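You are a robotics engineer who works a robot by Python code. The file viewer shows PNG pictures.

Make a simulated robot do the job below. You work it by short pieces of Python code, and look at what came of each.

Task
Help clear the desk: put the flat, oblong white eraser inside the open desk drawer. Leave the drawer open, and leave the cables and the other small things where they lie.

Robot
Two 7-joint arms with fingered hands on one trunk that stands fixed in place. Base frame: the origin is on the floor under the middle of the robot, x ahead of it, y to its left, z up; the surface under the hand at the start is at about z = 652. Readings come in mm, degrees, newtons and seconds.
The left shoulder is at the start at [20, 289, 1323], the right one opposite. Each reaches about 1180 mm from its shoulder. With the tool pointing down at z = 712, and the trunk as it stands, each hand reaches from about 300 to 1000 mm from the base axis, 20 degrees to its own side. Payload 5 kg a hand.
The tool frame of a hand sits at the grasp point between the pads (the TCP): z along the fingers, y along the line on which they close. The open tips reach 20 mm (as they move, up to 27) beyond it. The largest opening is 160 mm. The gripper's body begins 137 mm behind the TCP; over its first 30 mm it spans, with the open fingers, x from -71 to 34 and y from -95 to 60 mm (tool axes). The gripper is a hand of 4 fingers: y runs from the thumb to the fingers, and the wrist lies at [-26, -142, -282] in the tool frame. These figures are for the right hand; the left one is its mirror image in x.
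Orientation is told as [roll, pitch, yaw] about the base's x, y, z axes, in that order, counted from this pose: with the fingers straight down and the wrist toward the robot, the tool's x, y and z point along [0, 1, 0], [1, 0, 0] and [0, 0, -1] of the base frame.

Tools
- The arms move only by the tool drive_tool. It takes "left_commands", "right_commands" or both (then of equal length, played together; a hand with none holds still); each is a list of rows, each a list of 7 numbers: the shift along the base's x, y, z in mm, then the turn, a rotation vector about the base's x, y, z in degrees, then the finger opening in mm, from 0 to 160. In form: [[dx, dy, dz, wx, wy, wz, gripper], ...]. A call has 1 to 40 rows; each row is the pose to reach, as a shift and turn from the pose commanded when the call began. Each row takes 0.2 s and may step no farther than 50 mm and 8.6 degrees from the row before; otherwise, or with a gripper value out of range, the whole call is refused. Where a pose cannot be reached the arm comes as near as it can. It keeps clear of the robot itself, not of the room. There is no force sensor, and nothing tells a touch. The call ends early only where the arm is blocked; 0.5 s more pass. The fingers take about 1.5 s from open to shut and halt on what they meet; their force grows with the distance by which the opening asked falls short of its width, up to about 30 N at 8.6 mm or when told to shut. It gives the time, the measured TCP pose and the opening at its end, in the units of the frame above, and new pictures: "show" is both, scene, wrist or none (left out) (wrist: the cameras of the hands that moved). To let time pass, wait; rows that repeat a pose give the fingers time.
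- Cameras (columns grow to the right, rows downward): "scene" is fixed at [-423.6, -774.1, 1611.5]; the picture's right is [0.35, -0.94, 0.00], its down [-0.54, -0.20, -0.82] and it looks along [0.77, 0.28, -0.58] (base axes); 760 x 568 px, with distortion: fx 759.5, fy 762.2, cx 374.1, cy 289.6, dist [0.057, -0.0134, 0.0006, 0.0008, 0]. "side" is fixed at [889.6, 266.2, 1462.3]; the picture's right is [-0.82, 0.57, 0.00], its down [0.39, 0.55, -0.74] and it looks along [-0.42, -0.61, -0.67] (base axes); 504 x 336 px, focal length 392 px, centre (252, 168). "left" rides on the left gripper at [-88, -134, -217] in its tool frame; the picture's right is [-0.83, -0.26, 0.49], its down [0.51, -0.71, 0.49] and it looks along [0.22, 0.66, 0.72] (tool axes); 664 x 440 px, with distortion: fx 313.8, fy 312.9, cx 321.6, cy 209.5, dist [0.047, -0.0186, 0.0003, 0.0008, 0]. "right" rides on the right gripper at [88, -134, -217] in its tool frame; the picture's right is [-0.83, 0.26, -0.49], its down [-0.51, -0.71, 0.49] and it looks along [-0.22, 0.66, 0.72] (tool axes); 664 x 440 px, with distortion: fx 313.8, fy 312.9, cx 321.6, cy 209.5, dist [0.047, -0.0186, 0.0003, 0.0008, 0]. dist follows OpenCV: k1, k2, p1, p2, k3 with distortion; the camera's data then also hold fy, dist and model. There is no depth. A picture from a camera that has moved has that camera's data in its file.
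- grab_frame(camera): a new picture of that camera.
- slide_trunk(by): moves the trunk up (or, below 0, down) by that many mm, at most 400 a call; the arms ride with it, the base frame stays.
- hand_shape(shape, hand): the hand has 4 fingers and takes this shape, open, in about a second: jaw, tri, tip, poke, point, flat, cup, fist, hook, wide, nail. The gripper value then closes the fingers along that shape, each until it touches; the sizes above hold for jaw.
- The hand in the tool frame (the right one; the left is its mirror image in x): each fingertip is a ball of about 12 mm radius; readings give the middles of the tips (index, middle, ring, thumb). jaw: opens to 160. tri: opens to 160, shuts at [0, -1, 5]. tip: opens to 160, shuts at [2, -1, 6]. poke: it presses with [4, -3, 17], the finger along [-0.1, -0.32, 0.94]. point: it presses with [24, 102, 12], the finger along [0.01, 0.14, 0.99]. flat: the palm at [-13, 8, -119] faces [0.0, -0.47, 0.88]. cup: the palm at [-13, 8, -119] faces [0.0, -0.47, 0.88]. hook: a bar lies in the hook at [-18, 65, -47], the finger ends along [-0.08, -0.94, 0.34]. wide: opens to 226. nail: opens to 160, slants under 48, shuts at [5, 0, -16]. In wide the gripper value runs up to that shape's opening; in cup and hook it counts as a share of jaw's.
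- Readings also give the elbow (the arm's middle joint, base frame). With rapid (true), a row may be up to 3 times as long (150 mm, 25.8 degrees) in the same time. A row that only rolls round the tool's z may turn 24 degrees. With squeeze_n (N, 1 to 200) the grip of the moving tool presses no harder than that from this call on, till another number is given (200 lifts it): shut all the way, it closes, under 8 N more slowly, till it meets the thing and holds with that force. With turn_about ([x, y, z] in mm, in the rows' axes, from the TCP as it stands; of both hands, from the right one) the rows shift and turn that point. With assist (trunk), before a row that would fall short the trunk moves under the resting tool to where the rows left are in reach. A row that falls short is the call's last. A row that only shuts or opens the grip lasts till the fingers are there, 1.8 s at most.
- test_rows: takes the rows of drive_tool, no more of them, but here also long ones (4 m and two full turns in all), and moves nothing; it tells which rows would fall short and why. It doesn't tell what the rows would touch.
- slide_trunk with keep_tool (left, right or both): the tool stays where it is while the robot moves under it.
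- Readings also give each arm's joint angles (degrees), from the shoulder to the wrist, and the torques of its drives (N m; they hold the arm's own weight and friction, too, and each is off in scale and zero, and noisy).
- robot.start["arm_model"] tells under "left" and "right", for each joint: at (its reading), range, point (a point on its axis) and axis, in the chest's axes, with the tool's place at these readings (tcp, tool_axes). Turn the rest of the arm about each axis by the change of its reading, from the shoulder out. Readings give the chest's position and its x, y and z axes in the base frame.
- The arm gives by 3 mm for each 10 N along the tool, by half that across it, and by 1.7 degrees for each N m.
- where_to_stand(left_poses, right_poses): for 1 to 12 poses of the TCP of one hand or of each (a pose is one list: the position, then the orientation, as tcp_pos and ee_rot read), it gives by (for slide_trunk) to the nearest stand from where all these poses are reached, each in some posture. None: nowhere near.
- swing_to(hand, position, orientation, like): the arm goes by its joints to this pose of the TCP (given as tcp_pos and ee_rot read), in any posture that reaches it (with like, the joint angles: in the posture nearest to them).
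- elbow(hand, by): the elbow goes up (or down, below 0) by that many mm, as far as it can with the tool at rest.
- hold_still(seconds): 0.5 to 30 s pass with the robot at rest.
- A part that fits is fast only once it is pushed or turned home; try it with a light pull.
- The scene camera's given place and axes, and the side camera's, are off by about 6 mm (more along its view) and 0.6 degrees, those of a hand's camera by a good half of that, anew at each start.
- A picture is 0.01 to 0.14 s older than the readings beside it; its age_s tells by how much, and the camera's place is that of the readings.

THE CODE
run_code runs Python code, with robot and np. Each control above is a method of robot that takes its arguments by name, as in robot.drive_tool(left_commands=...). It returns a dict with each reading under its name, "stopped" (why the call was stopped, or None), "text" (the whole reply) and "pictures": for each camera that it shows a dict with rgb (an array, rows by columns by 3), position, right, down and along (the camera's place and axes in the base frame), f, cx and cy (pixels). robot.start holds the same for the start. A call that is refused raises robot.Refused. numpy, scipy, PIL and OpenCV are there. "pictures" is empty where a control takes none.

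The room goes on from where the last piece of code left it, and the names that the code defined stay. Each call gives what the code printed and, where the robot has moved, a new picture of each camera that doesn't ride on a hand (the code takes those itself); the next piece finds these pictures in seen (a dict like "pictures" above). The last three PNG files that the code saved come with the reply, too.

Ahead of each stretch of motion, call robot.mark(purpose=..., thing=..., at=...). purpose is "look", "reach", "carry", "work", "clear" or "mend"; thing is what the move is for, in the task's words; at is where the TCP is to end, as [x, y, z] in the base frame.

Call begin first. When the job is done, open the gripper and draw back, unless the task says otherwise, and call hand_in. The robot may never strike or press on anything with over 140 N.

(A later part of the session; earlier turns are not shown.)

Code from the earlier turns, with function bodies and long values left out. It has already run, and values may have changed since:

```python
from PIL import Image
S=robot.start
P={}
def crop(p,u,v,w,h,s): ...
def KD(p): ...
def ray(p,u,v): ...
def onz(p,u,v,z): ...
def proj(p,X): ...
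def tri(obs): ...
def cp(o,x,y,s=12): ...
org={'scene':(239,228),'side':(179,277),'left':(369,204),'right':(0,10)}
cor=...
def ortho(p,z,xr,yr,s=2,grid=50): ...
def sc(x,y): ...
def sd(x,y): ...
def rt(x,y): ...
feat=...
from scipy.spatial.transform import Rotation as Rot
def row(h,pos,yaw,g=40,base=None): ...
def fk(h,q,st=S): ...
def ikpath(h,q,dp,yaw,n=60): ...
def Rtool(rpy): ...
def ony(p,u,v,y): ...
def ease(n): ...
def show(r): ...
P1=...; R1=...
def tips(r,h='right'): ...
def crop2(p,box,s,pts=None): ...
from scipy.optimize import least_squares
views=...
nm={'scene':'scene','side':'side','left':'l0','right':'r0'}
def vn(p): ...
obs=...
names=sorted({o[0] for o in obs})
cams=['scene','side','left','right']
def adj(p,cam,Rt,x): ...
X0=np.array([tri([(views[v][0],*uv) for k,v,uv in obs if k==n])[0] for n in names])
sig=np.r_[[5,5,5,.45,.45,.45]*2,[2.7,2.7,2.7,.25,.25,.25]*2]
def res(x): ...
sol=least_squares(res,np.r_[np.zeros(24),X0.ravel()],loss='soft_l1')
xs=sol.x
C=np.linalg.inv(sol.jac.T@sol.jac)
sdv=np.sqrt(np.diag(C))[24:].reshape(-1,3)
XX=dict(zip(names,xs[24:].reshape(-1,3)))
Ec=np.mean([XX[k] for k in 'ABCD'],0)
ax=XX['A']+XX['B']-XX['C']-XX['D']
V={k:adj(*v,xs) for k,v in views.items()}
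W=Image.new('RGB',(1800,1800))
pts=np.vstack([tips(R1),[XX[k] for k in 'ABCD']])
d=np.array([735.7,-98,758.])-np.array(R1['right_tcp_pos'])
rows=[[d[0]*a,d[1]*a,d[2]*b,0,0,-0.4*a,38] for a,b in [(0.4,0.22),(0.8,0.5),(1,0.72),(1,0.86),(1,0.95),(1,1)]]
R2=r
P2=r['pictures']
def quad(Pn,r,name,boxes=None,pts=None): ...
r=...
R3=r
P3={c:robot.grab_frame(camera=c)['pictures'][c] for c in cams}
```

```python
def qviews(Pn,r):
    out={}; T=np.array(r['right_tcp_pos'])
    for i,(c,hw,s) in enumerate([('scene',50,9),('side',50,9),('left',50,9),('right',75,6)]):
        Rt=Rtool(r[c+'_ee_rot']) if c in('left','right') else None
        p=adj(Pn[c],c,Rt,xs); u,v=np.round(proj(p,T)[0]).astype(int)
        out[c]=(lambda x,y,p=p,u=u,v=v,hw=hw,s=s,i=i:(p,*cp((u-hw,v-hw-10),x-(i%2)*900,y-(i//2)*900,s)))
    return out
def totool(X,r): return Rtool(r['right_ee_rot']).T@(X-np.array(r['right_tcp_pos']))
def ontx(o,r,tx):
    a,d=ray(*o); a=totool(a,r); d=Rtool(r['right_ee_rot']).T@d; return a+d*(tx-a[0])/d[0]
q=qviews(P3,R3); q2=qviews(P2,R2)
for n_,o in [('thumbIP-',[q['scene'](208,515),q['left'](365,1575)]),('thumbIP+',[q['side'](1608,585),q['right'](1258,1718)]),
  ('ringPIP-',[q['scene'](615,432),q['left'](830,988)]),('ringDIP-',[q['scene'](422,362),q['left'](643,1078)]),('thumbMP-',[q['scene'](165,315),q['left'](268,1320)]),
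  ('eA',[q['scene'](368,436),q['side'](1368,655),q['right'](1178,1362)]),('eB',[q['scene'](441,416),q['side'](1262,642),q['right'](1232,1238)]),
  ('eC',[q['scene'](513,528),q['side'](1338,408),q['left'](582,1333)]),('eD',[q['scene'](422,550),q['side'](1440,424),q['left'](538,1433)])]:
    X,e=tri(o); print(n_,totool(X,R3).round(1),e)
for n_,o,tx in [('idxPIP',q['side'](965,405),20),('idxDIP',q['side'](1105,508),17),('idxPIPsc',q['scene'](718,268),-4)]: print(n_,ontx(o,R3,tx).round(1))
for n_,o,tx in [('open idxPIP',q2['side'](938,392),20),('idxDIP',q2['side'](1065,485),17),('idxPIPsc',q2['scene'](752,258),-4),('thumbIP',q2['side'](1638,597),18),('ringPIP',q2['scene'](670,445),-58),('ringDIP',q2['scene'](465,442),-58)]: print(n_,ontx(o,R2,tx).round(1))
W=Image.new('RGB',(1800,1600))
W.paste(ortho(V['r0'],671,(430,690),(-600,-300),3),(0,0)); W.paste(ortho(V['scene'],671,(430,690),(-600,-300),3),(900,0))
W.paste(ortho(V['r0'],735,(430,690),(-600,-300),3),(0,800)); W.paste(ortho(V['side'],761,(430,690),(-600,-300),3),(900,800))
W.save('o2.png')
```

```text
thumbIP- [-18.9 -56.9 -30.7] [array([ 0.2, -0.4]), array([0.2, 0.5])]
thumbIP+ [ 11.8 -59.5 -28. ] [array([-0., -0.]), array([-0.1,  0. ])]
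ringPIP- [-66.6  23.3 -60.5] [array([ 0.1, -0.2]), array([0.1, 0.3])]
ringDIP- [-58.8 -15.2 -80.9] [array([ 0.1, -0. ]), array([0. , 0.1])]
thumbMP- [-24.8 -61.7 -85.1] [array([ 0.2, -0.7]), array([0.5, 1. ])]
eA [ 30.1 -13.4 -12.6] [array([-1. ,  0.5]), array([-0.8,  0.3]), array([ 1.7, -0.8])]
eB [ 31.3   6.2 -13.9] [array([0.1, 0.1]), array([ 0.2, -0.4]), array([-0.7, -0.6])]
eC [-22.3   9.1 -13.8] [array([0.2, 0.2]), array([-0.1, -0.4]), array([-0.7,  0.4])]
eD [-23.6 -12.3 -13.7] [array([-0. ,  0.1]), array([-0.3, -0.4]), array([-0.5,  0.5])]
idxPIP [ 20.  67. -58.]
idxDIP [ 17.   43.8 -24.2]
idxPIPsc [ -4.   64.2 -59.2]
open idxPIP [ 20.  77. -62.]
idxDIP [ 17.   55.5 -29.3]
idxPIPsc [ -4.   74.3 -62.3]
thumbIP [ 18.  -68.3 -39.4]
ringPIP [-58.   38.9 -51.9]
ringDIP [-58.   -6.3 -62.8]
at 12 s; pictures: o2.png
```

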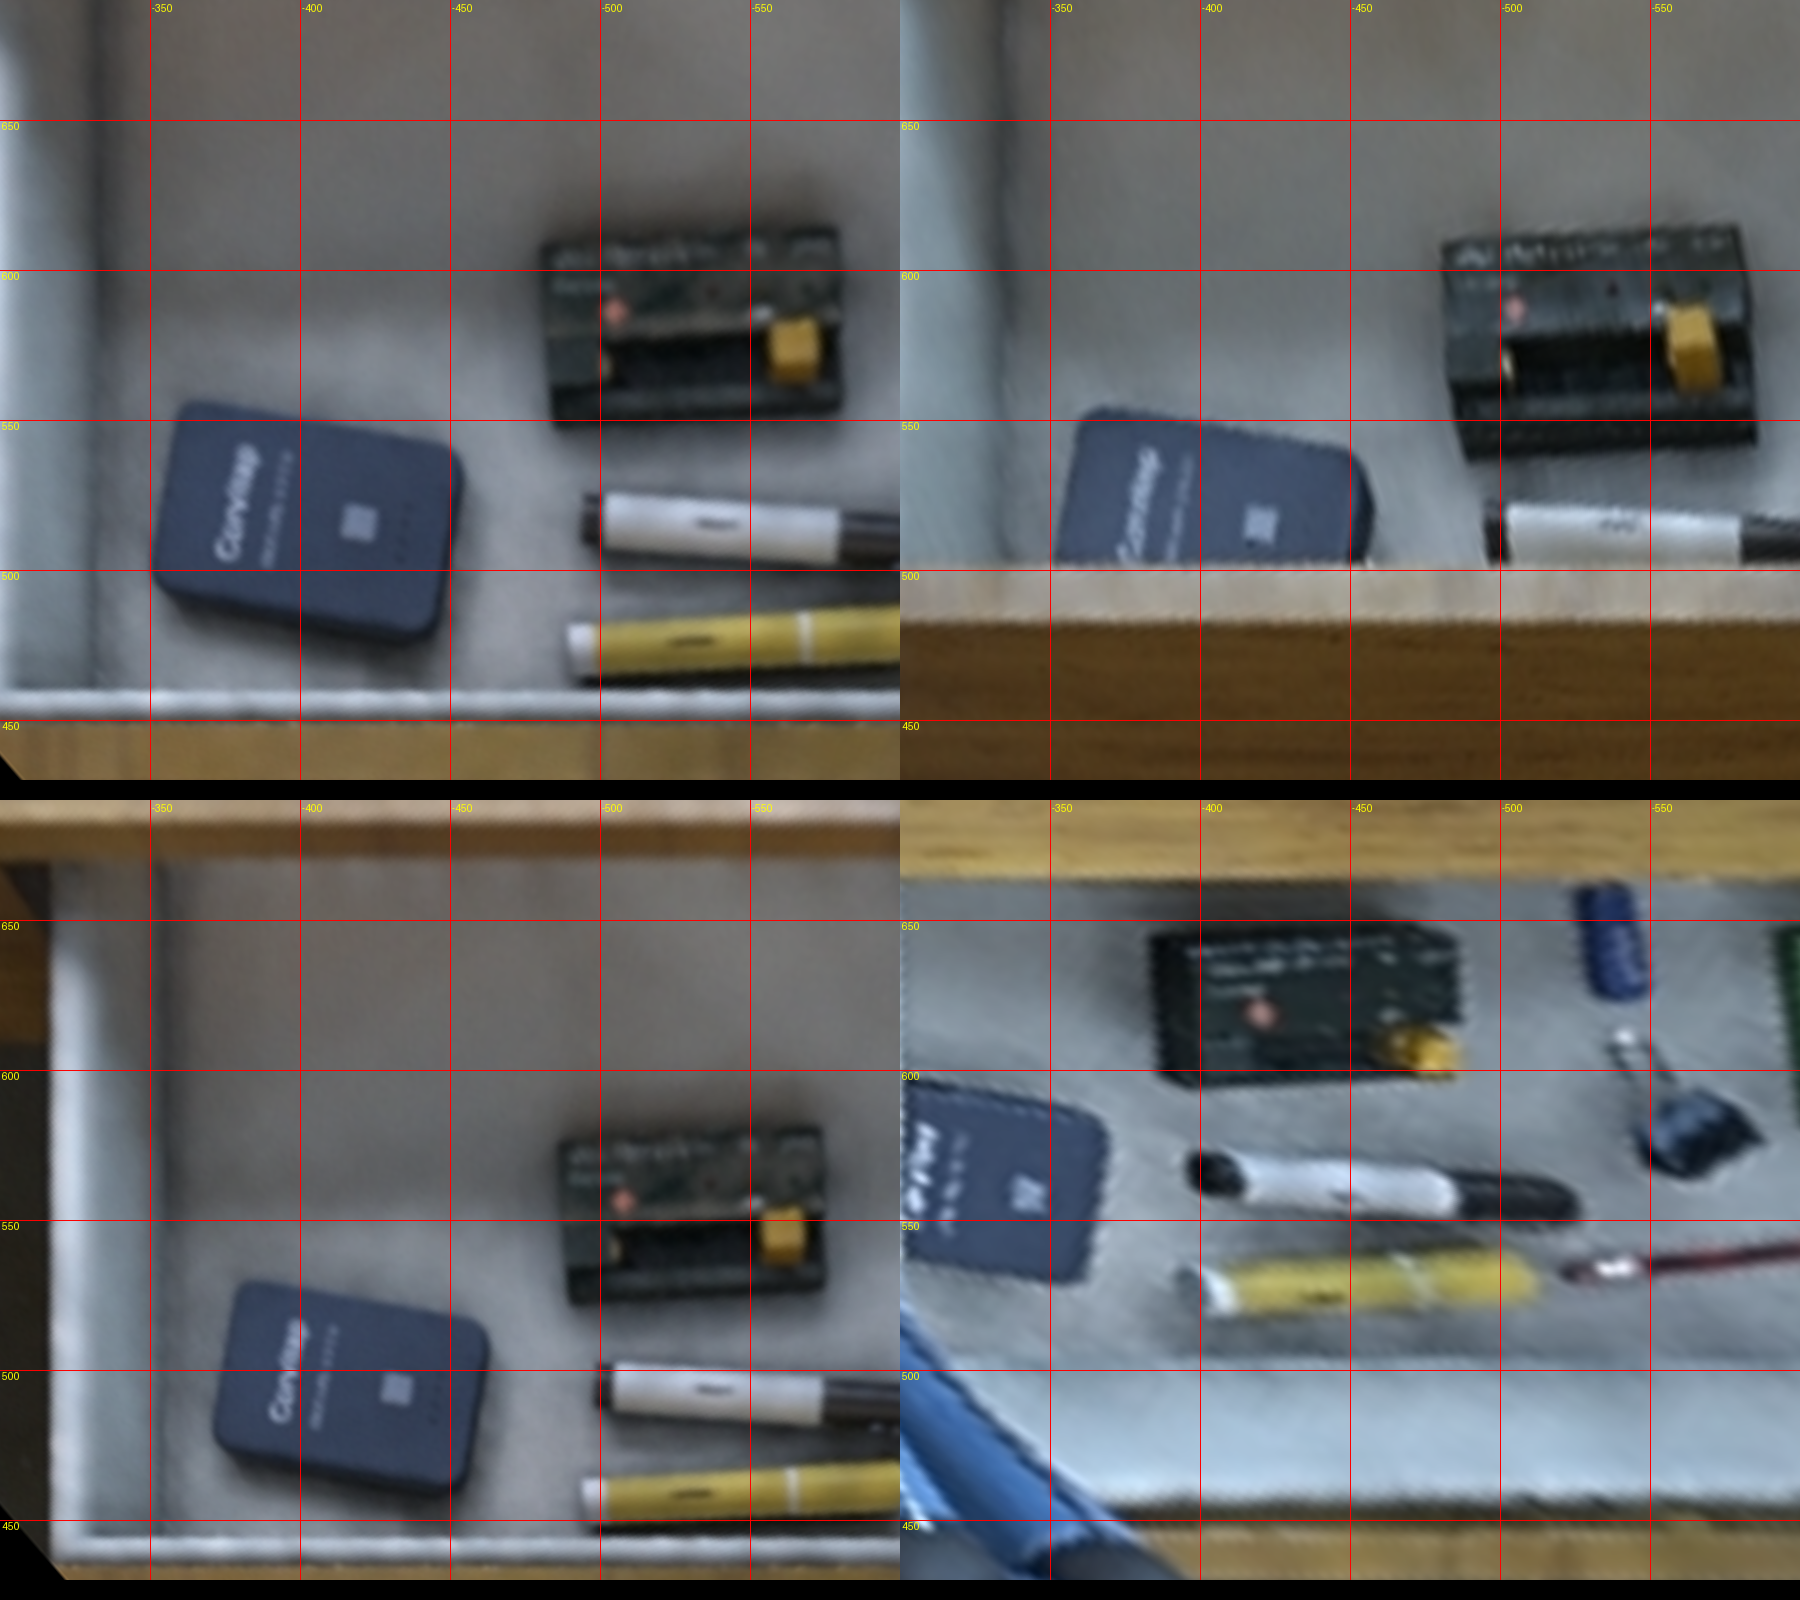

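```python
sph=[((4,29,-15),12),((3,-31,-16),14),((-8,-66,-33),16),((4,-66,-33),16),((-8,-65,-60),17),((-8,-66,-85),22),((-5,-72,-120),28),((6,53,-28),13),((8,74,-61),15),((10,66,-95),14),((11,60,-125),16),
((-20,45,-52),14),((-20,55,-90),14),((-20,58,-125),16),((-54,35,-54),14),((-48,-8,-64),14),((-18,0,-55),14),((-50,42,-100),14)]
sph+=[((x,y,-9),5) for x in(-20,28) for y in(-9,4)]
cs=np.array([s[0] for s in sph],float); rs=np.array([s[1] for s in sph],float)
def dbox(X,c,h,a=0):
    Q=Rot.from_euler('z',-a,degrees=True).as_matrix(); d=np.abs((X-c)@Q.T)-h
    return np.linalg.norm(np.maximum(d,0),axis=1)+np.minimum(d.max(1),0)
boxes={'desk':([964,-300,751],[300,700,10],0),'wall':([600,-323,690],[170,7,45],0),'bank':([518,-402,661],[33,48,10],-10),'charger':([582,-531,663],[31,50,11],3),'front':([435,-580,690],[15,280,52],0)}
def clear(p,rpy):
    X=cs@Rtool(rpy).T+p
    return {k:float((dbox(X,np.array(c),np.array(h),a)-rs).min()) for k,(c,h,a) in boxes.items()}
best=[]
for yaw in range(-90,-39,10):
    b=None
    for x in range(580,635,3):
        for y in range(-450,-390,3):
            cc=[clear(np.array([x,y,z]),[0,0,yaw]) for z in(648,670,690,710,735)]
            m={k:min(c[k] for c in cc) for k in boxes}
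            if b is None or min(m.values())>b[0]: b=(min(m.values()),x,y,{k:round(v) for k,v in m.items()})
    print(yaw,b)
```

```text
-90 (6.0, 625, -450, {'desk': 6, 'wall': 30, 'bank': 38, 'charger': 7, 'front': 107})
-80 (9.271572828549438, 619, -438, {'desk': 9, 'wall': 22, 'bank': 28, 'charger': 10, 'front': 106})
-70 (6.7641304473595305, 607, -435, {'desk': 9, 'wall': 23, 'bank': 7, 'charger': 7, 'front': 95})
-60 (-0.7781696557026976, 604, -450, {'desk': 1, 'wall': 41, 'bank': -1, 'charger': 1, 'front': 89})
-50 (-3.13335639004646, 598, -396, {'desk': -3, 'wall': -3, 'bank': -3, 'charger': 23, 'front': 73})
-40 (-6.0, 580, -450, {'desk': 7, 'wall': 56, 'bank': -6, 'charger': 1, 'front': 48})
at 12 s; pictures: none, as the robot has not moved
```

```python
sph=[((5,25,-15),12),((3,-28,-16),14),((-8,-62,-31),16),((4,-62,-31),16),((-8,-63,-60),17),((-8,-64,-85),22),((-5,-72,-120),28),((6,49,-27),13),((8,71,-60),15),((10,65,-95),14),((11,60,-125),16),
((-20,42,-52),14),((-20,55,-90),14),((-20,58,-125),16),((-54,32,-55),14),((-48,-10,-66),14),((-18,0,-58),14),((-50,42,-100),14)]
sph+=[((x,y,-9),5) for x in(-19,27) for y in(-9,4)]
cs=np.array([s[0] for s in sph],float); rs=np.array([s[1] for s in sph],float)
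for yaw in range(-95,-64,5):
    b=None
    for x in range(595,640,2):
        for y in range(-450,-400,2):
            cc=[clear(np.array([x-dx,y,z]),[0,0,yaw]) for z,dx in((648,0),(665,0),(680,3),(700,7),(720,10),(745,10))]
            m={k:min(c[k] for c in cc) for k in boxes}
            if b is None or min(m.values())>b[0]: b=(min(m.values()),x,y,{k:round(v) for k,v in m.items()})
    print(yaw,b)
```

```text
-95 (6.424965621316602, 629, -448, {'desk': 6, 'wall': 28, 'bank': 34, 'charger': 6, 'front': 102})
-90 (10.832815729997478, 629, -444, {'desk': 11, 'wall': 25, 'bank': 36, 'charger': 11, 'front': 105})
-85 (10.501353306636126, 623, -426, {'desk': 11, 'wall': 11, 'bank': 30, 'charger': 11, 'front': 102})
-80 (9.864790921527401, 619, -436, {'desk': 10, 'wall': 21, 'bank': 28, 'charger': 10, 'front': 101})
-75 (10.26487596653648, 613, -424, {'desk': 11, 'wall': 12, 'bank': 16, 'charger': 10, 'front': 96})
-70 (8.774099669739119, 609, -430, {'desk': 9, 'wall': 19, 'bank': 9, 'charger': 9, 'front': 92})
-65 (5.454480898356476, 607, -446, {'desk': 6, 'wall': 34, 'bank': 6, 'charger': 5, 'front': 91})
at 12 s; pictures: none, as the robot has not moved
```

```python
robot.mark(purpose='carry',thing='white eraser',at=[611,-432,775])
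T0=np.array(R3['right_tcp_pos']); d=np.array([611,-432,775.])-T0; dyaw=-82-R3['right_ee_rot'][2]
n=15; t=np.arange(1,n+1)/n; s=0.25*t+0.75*(1-np.cos(np.pi*t))/2
rows=[[d[0]*u,d[1]*u,d[2]*tt**3+22*np.sin(np.pi*tt),0,0,dyaw*u,0] for u,tt in zip(s,t)]
print((np.array(rows)[:,:3]+T0).round(0))
tr=robot.test_rows(right_commands=rows+[[d[0]+10,d[1],648-T0[2],0,0,dyaw,0]]); print(tr['text'])
if 'every row is in reach' in tr['text']:
    r=robot.drive_tool(right_commands=rows); show(r); R4=r
    P4={c:robot.grab_frame(camera=c)['pictures'][c] for c in cams}
    quad(P4,r,'h4.png',pts=tips(r)[[0,3]])
    Image.fromarray(P4['right']['rgb']).resize((1328,880),Image.LANCZOS).save('right4.png')
```

```text
[[ 732. -107.  802.]
 [ 727. -120.  806.]
 [ 720. -139.  810.]
 [ 712. -162.  813.]
 [ 702. -189.  815.]
 [ 691. -218.  817.]
 [ 679. -249.  817.]
 [ 667. -281.  816.]
 [ 656. -312.  813.]
 [ 645. -342.  810.]
 [ 635. -368.  805.]
 [ 626. -391.  799.]
 [ 619. -410.  792.]
 [ 614. -424.  784.]
 [ 611. -432.  775.]]
every row is in reach
right fingertips at the last pose, as now bent (base frame): [[629.0, -449.0, 663.0], [604.0, -429.0, 740.0], [575.0, -430.0, 752.0], [620.0, -407.0, 665.0]]
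stopped None
time_s 15.5
left_tcp_pos [467.6, 77.8, 921.0]
left_ee_rot [0.1, 0.0, 0.0]
left_finger_gap 159.7
left_shape jaw
left_fingertips [[-11.1, 91.0, 4.7], [18.6, 92.1, 5.0], [47.7, 92.8, 0.3], [0.7, -93.2, 3.5]]
left_joint angles [127.0, 2.5, 34.9, 138.8, 42.7, 57.6, -29.1]
left_joint torques [36.96, 0.06, 8.81, -2.38, -0.73, 3.92, 0.18]
left_elbow [394.9, 289.4, 1570.6]
right_tcp_pos [610.7, -432.7, 774.6]
right_ee_rot [-0.1, -0.1, -81.8]
right_finger_gap 16.2
right_shape nail
right_fingertips [[5.8, 18.7, -15.3], [-15.7, -3.7, -91.9], [-44.4, -7.0, -104.0], [3.1, -24.2, -16.9]]
right_joint angles [111.5, 11.2, 9.6, 101.6, 86.4, 48.4, -17.2]
right_joint torques [44.3, -2.28, 3.57, -6.92, -0.8, 3.43, 0.22]
right_elbow [441.5, -374.2, 1452.3]
right joints allow a turn about the tool's z of [280.0, -280.0]
trunk travel left (down, up) [-325.0, 365.0]
chest position [10.0, -2.1, 1322.2]
chest axes [[1.0, 0.0, -0.0073], [0.0, 1.0, 0.0015], [0.0073, -0.0015, 1.0]]
at 16 s; pictures: scene, side, h4.png, right4.png
```

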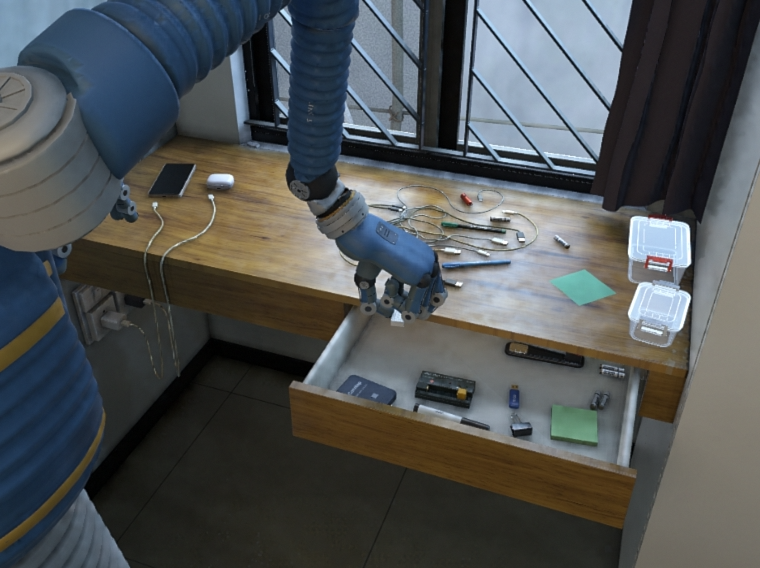

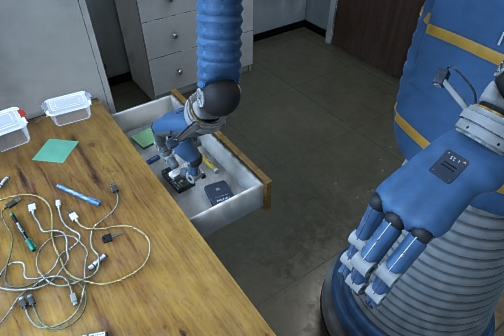

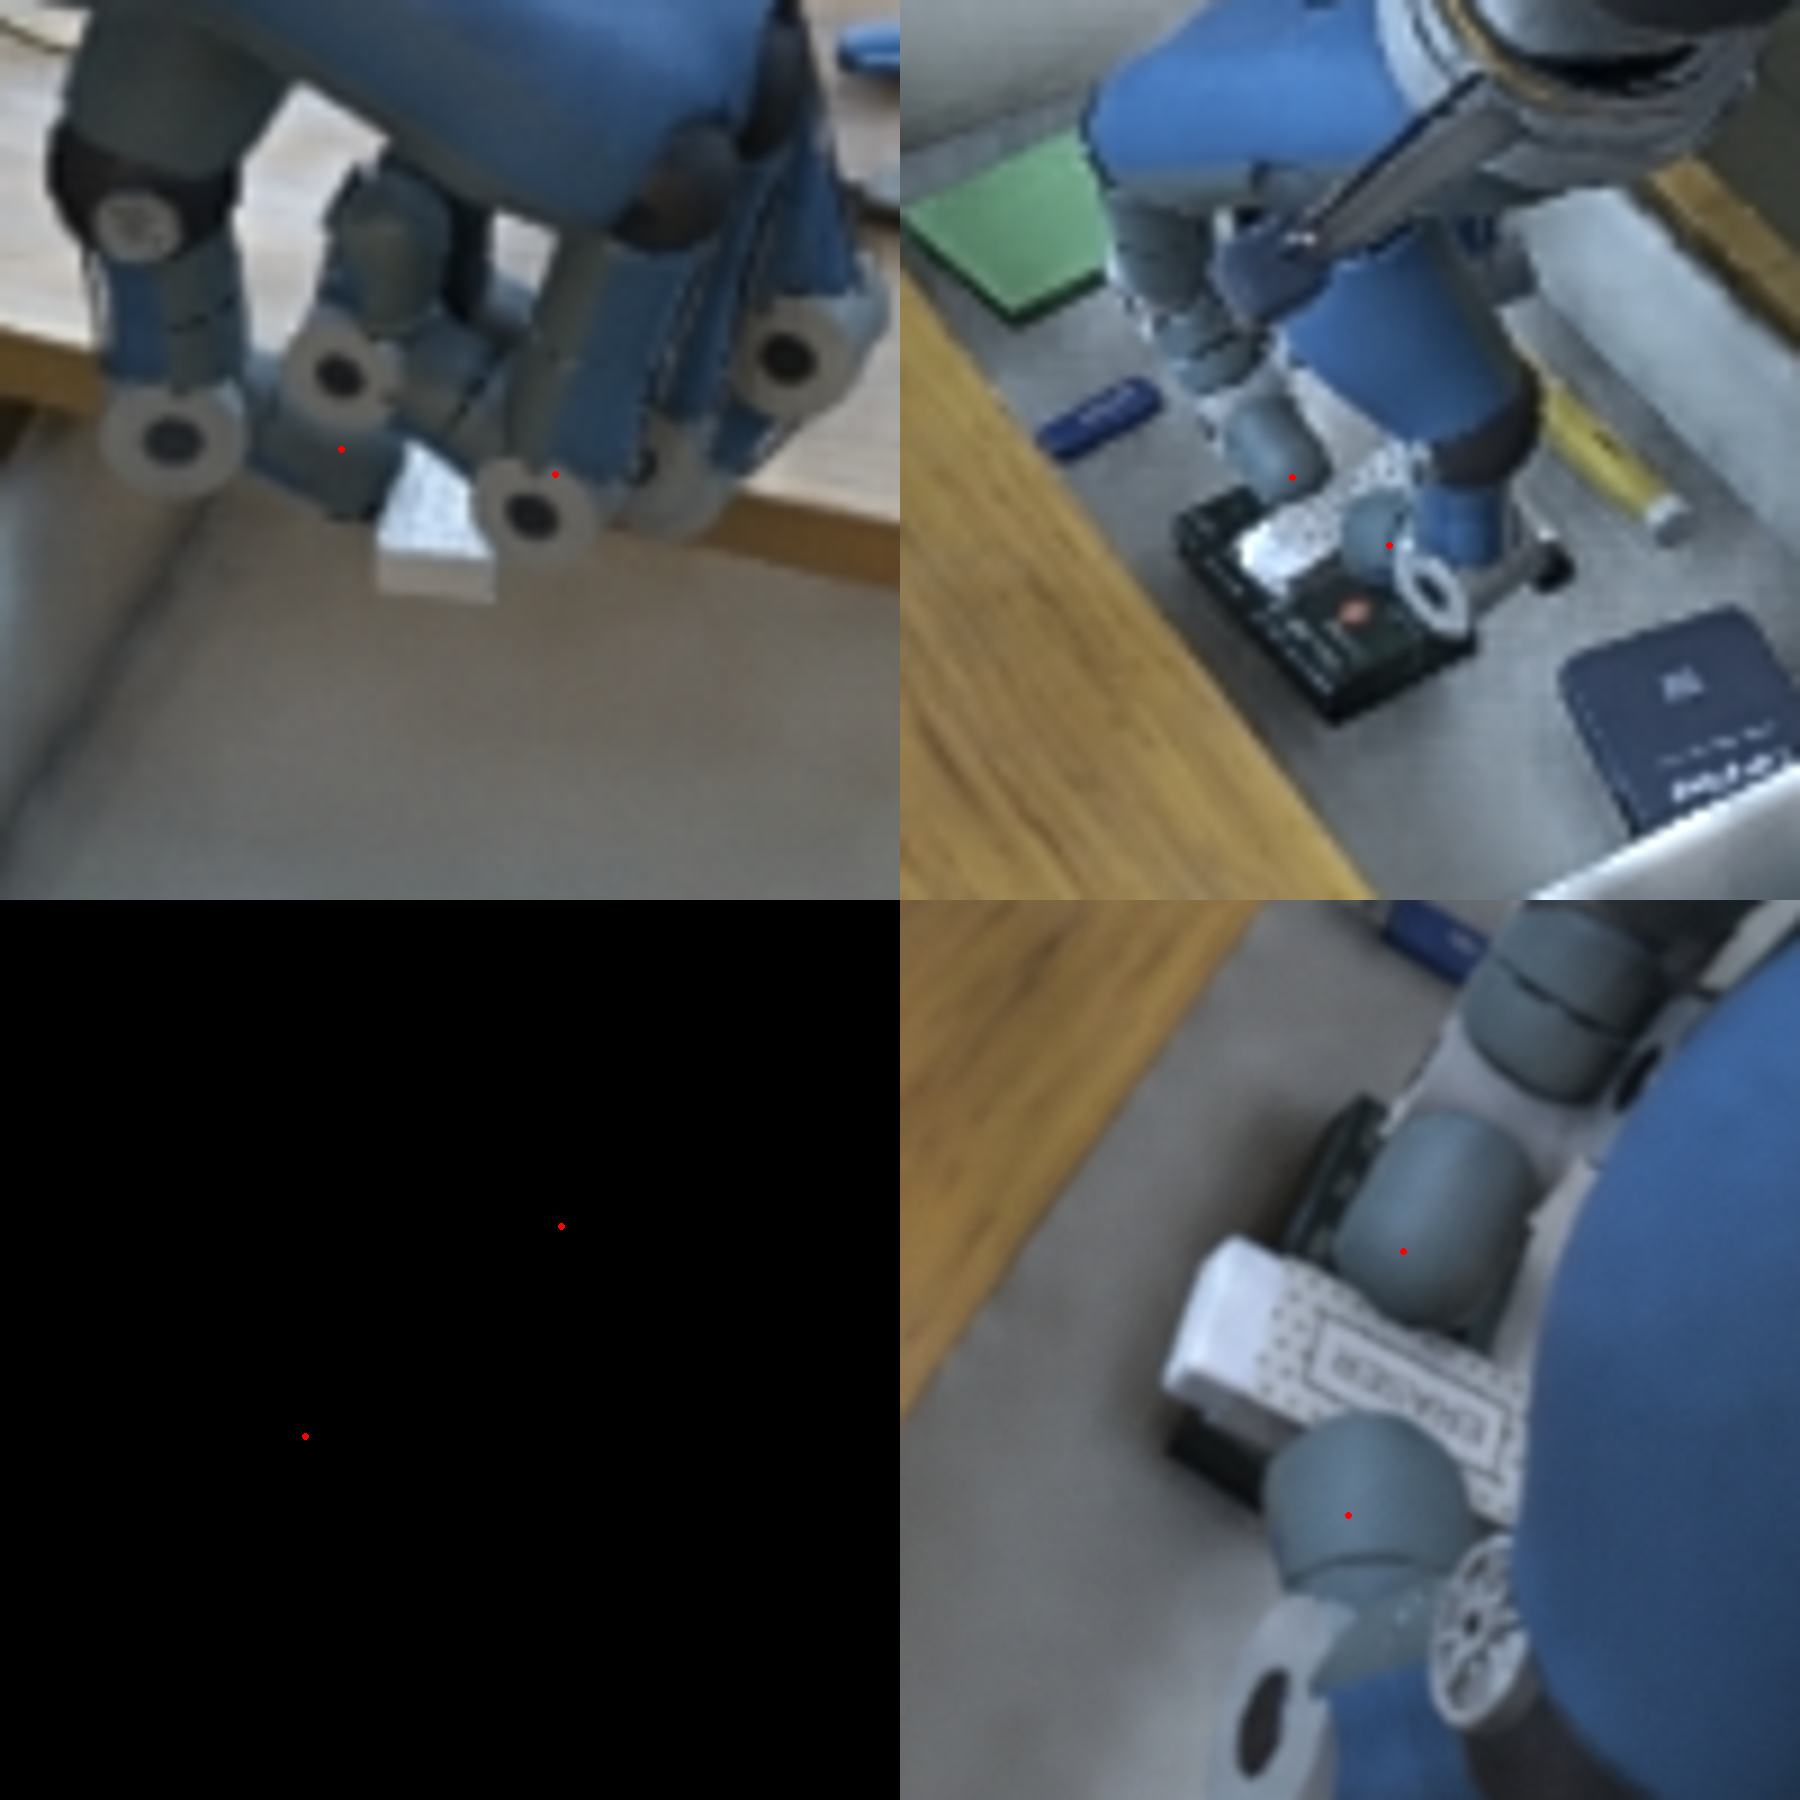

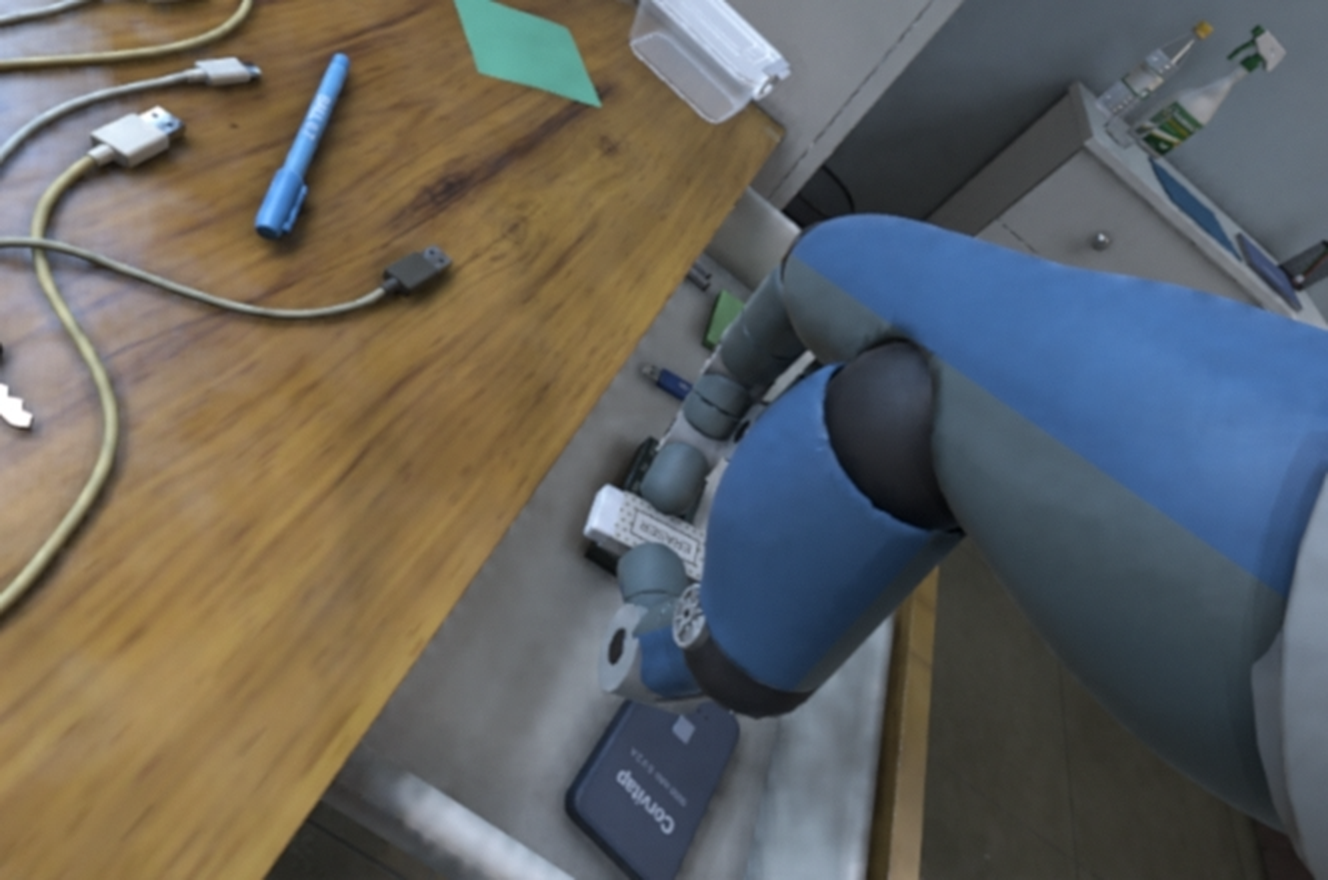

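```python
v4=adj(P4['right'],'right',Rtool(R4['right_ee_rot']),xs); vs4=adj(P4['side'],'side',None,xs)
print('edge',onz(v4,*rt(530,497),761).round(1),onz(v4,*rt(400,683),761).round(1),onz(v4,*rt(660,315),761).round(1))
print('wall inner',onz(v4,*rt(410,772),735).round(1),onz(v4,*rt(570,875),735).round(1))
print('qr',tri([(v4,*rt(683,729)),(V['r0'],*rt(252,527)),(V['scene'],*sc(418,502))]))
q4=qviews(P4,R4)
print('charger floor corner',tri([q4['right'](1167,1452),q4['side'](1335,723)]))
print('charger top corner',tri([q4['side'](1325,690),(V['scene'],*sc(612,403)),(V['r0'],*rt(386,475))]))
print('usb tip',tri([(v4,*rt(647,371)),(V['scene'],*sc(979,466)),(V['r0'],*rt(548,535))]))
for nme,o,tx in [('ring knuckle',q4['scene'](680,190),-55),('idx PIP',q4['scene'](787,358),-4),('thumb MP',q4['scene'](137,225),-25)]: print(nme,ontx(o,R4,tx).round(1))
```

```text
edge [ 663.  -425.9  761. ] [ 663.1 -338.6  761. ] [ 661.1 -580.9  761. ]
wall inner [ 640.7 -323.5  735. ] [ 570.5 -323.4  735. ]
qr (array([ 514.86572113, -419.6932463 ,  670.90813568]), [array([ 0. , -1.5]), array([-0.7, -0.2]), array([-0.2,  0.2])])
charger floor corner (array([ 609.55273174, -474.57260151,  663.77965632]), [array([-0.2, -0.2]), array([ 0.1, -0. ])])
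charger top corner (array([ 608.30028775, -482.14905737,  671.40683084]), [array([ 0.1, -0. ]), array([0.4, 0.1]), array([-0.2, -0.3])])
usb tip (array([ 638.03659611, -647.35339187,  658.34530295]), [array([ 0.2, -1.2]), array([-0.3,  0.7]), array([-0.4, -0.2])])
ring knuckle [ -55.    49.1 -128.7]
idx PIP [ -4.   64.6 -57.6]
thumb MP [-25.  -58.9 -85.1]
at 16 s; pictures: none, as the robot has not moved
```

```python
robot.mark(purpose='carry',thing='white eraser',at=[620,-429,649])
T0=np.array(R4['right_tcp_pos'])
way=[(610.7,-432,762),(611,-431,742),(612,-430,718),(615,-429,695),(618.5,-429,676),(620,-429,663),(620,-429,655),(620,-429,651),(620,-429,649)]
for w in way: print(w,{k:round(v) for k,v in clear(np.array(w),[0,0,-82]).items()})
rows=[[*(np.array(w)-T0),0,0,0,0] for w in way]
r=robot.drive_tool(right_commands=rows); show(r); R5=r
P5={c:robot.grab_frame(camera=c)['pictures'][c] for c in cams}
quad(P5,r,'h5.png')
```

```text
(610.7, -432, 762) {'desk': 23, 'wall': 54, 'bank': 104, 'charger': 94, 'front': 121}
(611, -431, 742) {'desk': 21, 'wall': 38, 'bank': 86, 'charger': 75, 'front': 111}
(612, -430, 718) {'desk': 23, 'wall': 25, 'bank': 66, 'charger': 53, 'front': 103}
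(615, -429, 695) {'desk': 16, 'wall': 21, 'bank': 52, 'charger': 35, 'front': 102}
(618.5, -429, 676) {'desk': 13, 'wall': 21, 'bank': 41, 'charger': 23, 'front': 105}
(620, -429, 663) {'desk': 11, 'wall': 17, 'bank': 35, 'charger': 15, 'front': 107}
(620, -429, 655) {'desk': 11, 'wall': 15, 'bank': 32, 'charger': 11, 'front': 107}
(620, -429, 651) {'desk': 11, 'wall': 15, 'bank': 31, 'charger': 10, 'front': 107}
(620, -429, 649) {'desk': 11, 'wall': 15, 'bank': 30, 'charger': 10, 'front': 107}
stopped None
time_s 17.6
left_tcp_pos [467.5, 77.8, 921.1]
left_ee_rot [0.1, 0.0, 0.0]
left_finger_gap 159.7
left_shape jaw
left_fingertips [[-11.1, 91.0, 4.7], [18.6, 92.1, 5.0], [47.7, 92.8, 0.3], [0.7, -93.2, 3.5]]
left_joint angles [127.0, 2.5, 34.9, 138.8, 42.7, 57.6, -29.1]
left_joint torques [36.27, 1.65, 9.68, -0.67, -0.79, 3.76, 0.24]
left_elbow [394.9, 289.4, 1570.6]
right_tcp_pos [619.7, -427.8, 649.6]
right_ee_rot [-0.2, -0.1, -81.8]
right_finger_gap 16.2
right_shape nail
right_fingertips [[5.8, 18.7, -15.3], [-15.7, -3.7, -91.9], [-44.4, -7.0, -104.0], [3.1, -24.2, -16.9]]
right_joint angles [95.7, 9.1, 10.5, 87.4, 84.3, 46.7, -15.1]
right_joint torques [45.68, -0.54, 2.54, -6.24, -0.87, 3.15, 0.34]
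right_elbow [466.1, -351.6, 1329.2]
right joints allow a turn about the tool's z of [270.0, -110.0]
trunk travel left (down, up) [-325.0, 365.0]
chest position [10.1, -2.0, 1322.2]
chest axes [[1.0, 0.0, -0.0073], [0.0, 1.0, 0.0013], [0.0073, -0.0013, 1.0]]
at 18 s; pictures: scene, side, h5.png
```

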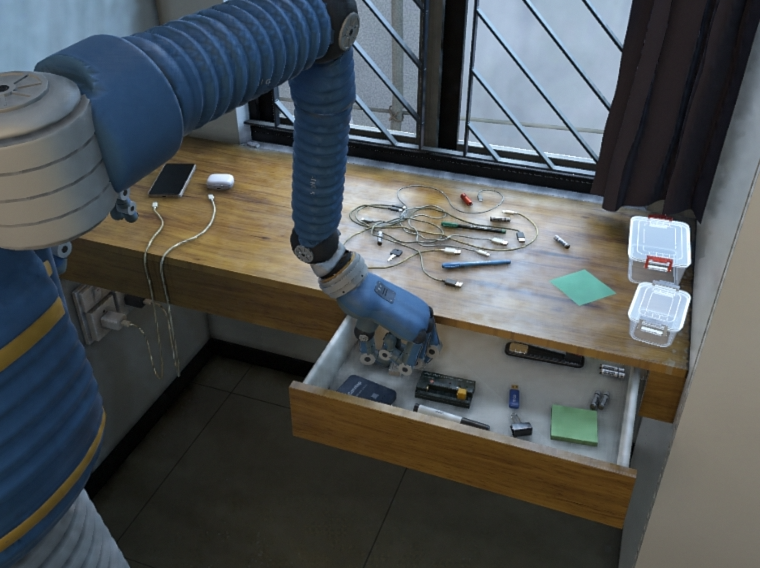

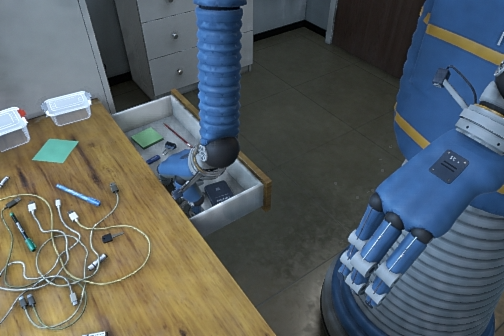

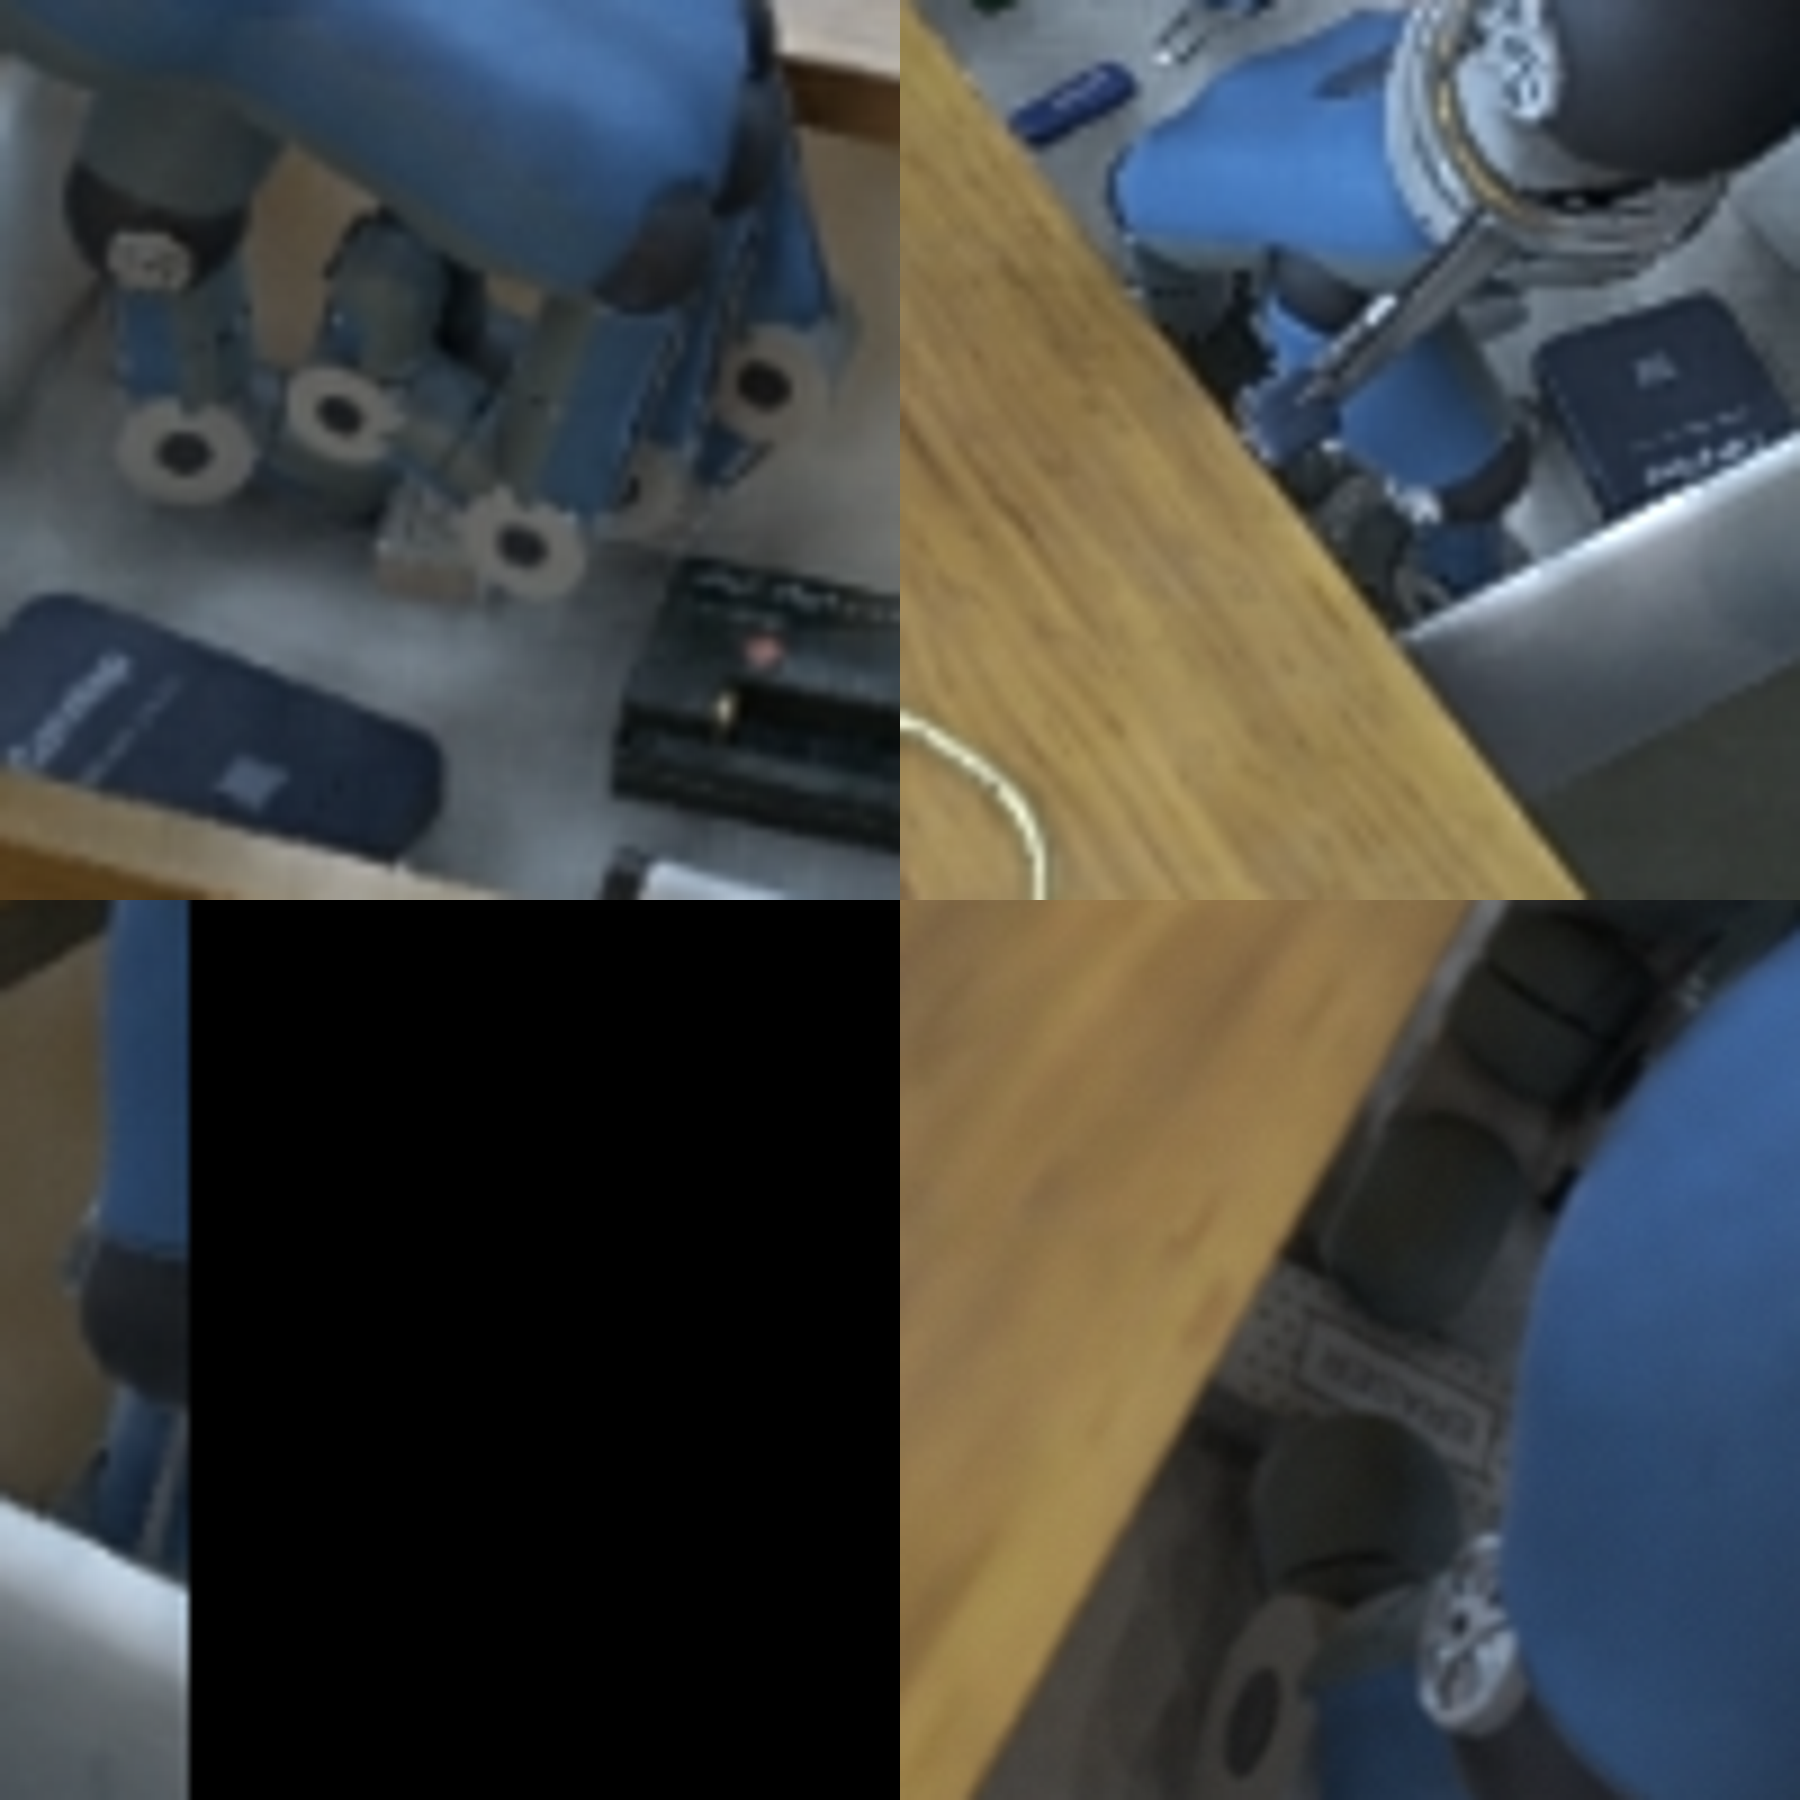

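```python
robot.mark(purpose='clear',thing='white eraser',at=[580,-430,880])
r=robot.drive_tool(right_commands=[[0,0,-1.5,0,0,0,0],[0,0,-1.5,0,0,0,29]])
print(r['right_tcp_pos'],r['right_finger_gap'],r['right_fingertips'],r['stopped'])
if r['right_finger_gap']>25:
    T0=np.array([620,-429,647.5])
    way=[(620,-429,654,29),(620,-429,666,29),(617,-429,686,29),(612,-430,714,29),(608,-430,748,29),(602,-430,784,29),(594,-430,818,55),(587,-430,848,85),(582,-430,869,110),(580,-430,880,130)]
    r=robot.drive_tool(right_commands=[[*(np.array(w[:3])-T0),0,0,0,w[3]] for w in way])
show(r); R6=r
P6={c:robot.grab_frame(camera=c)['pictures'][c] for c in cams}
Image.fromarray(P6['right']['rgb']).resize((1328,880),Image.LANCZOS).save('right6.png')
W=Image.new('RGB',(1680,1500))
W.paste(crop2(P['scene'],(130,150,690,400),3),(0,0)) if False else None
W=Image.new('RGB',(1680,1920))
W.paste(crop2(P['scene'],(135,150,695,470),3),(0,0)); W.paste(crop2(P6['scene'],(135,150,695,470),3),(0,960)); W.save('cmp.png')
```

```text
[620.7, -426.3, 651.5] 31.4 [[4.9, 28.0, -15.0], [-15.9, -5.2, -74.5], [-45.2, -11.2, -86.9], [3.2, -28.7, -18.1]] None
stopped None
time_s 22.1
left_tcp_pos [467.8, 77.8, 920.9]
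left_ee_rot [0.1, 0.1, 0.0]
left_finger_gap 159.7
left_shape jaw
left_fingertips [[-11.1, 91.0, 4.7], [18.6, 92.1, 5.0], [47.7, 92.8, 0.3], [0.7, -93.2, 3.5]]
left_joint angles [126.8, 2.5, 34.8, 138.7, 42.6, 57.6, -29.1]
left_joint torques [35.52, 1.55, 9.84, -0.41, -0.98, 3.92, 0.28]
left_elbow [398.3, 289.6, 1568.7]
right_tcp_pos [579.1, -428.3, 880.6]
right_ee_rot [-0.1, 0.1, -81.8]
right_finger_gap 126.3
right_shape nail
right_fingertips [[0.5, 76.2, 6.8], [-15.9, -5.2, -74.5], [-45.2, -11.2, -86.9], [2.1, -77.4, 3.5]]
right_joint angles [125.4, 12.7, 9.5, 113.7, 89.5, 50.8, -19.5]
right_joint torques [41.35, -2.94, 4.46, -7.11, -0.93, 3.44, 0.3]
right_elbow [399.8, -383.0, 1548.0]
right joints allow a turn about the tool's z of [280.0, -290.0]
trunk travel left (down, up) [-325.0, 365.0]
chest position [9.6, -1.8, 1322.5]
chest axes [[1.0, 0.0, -0.007], [0.0, 1.0, 0.0014], [0.007, -0.0014, 1.0]]
at 22 s; pictures: scene, side, right6.png, cmp.png
```

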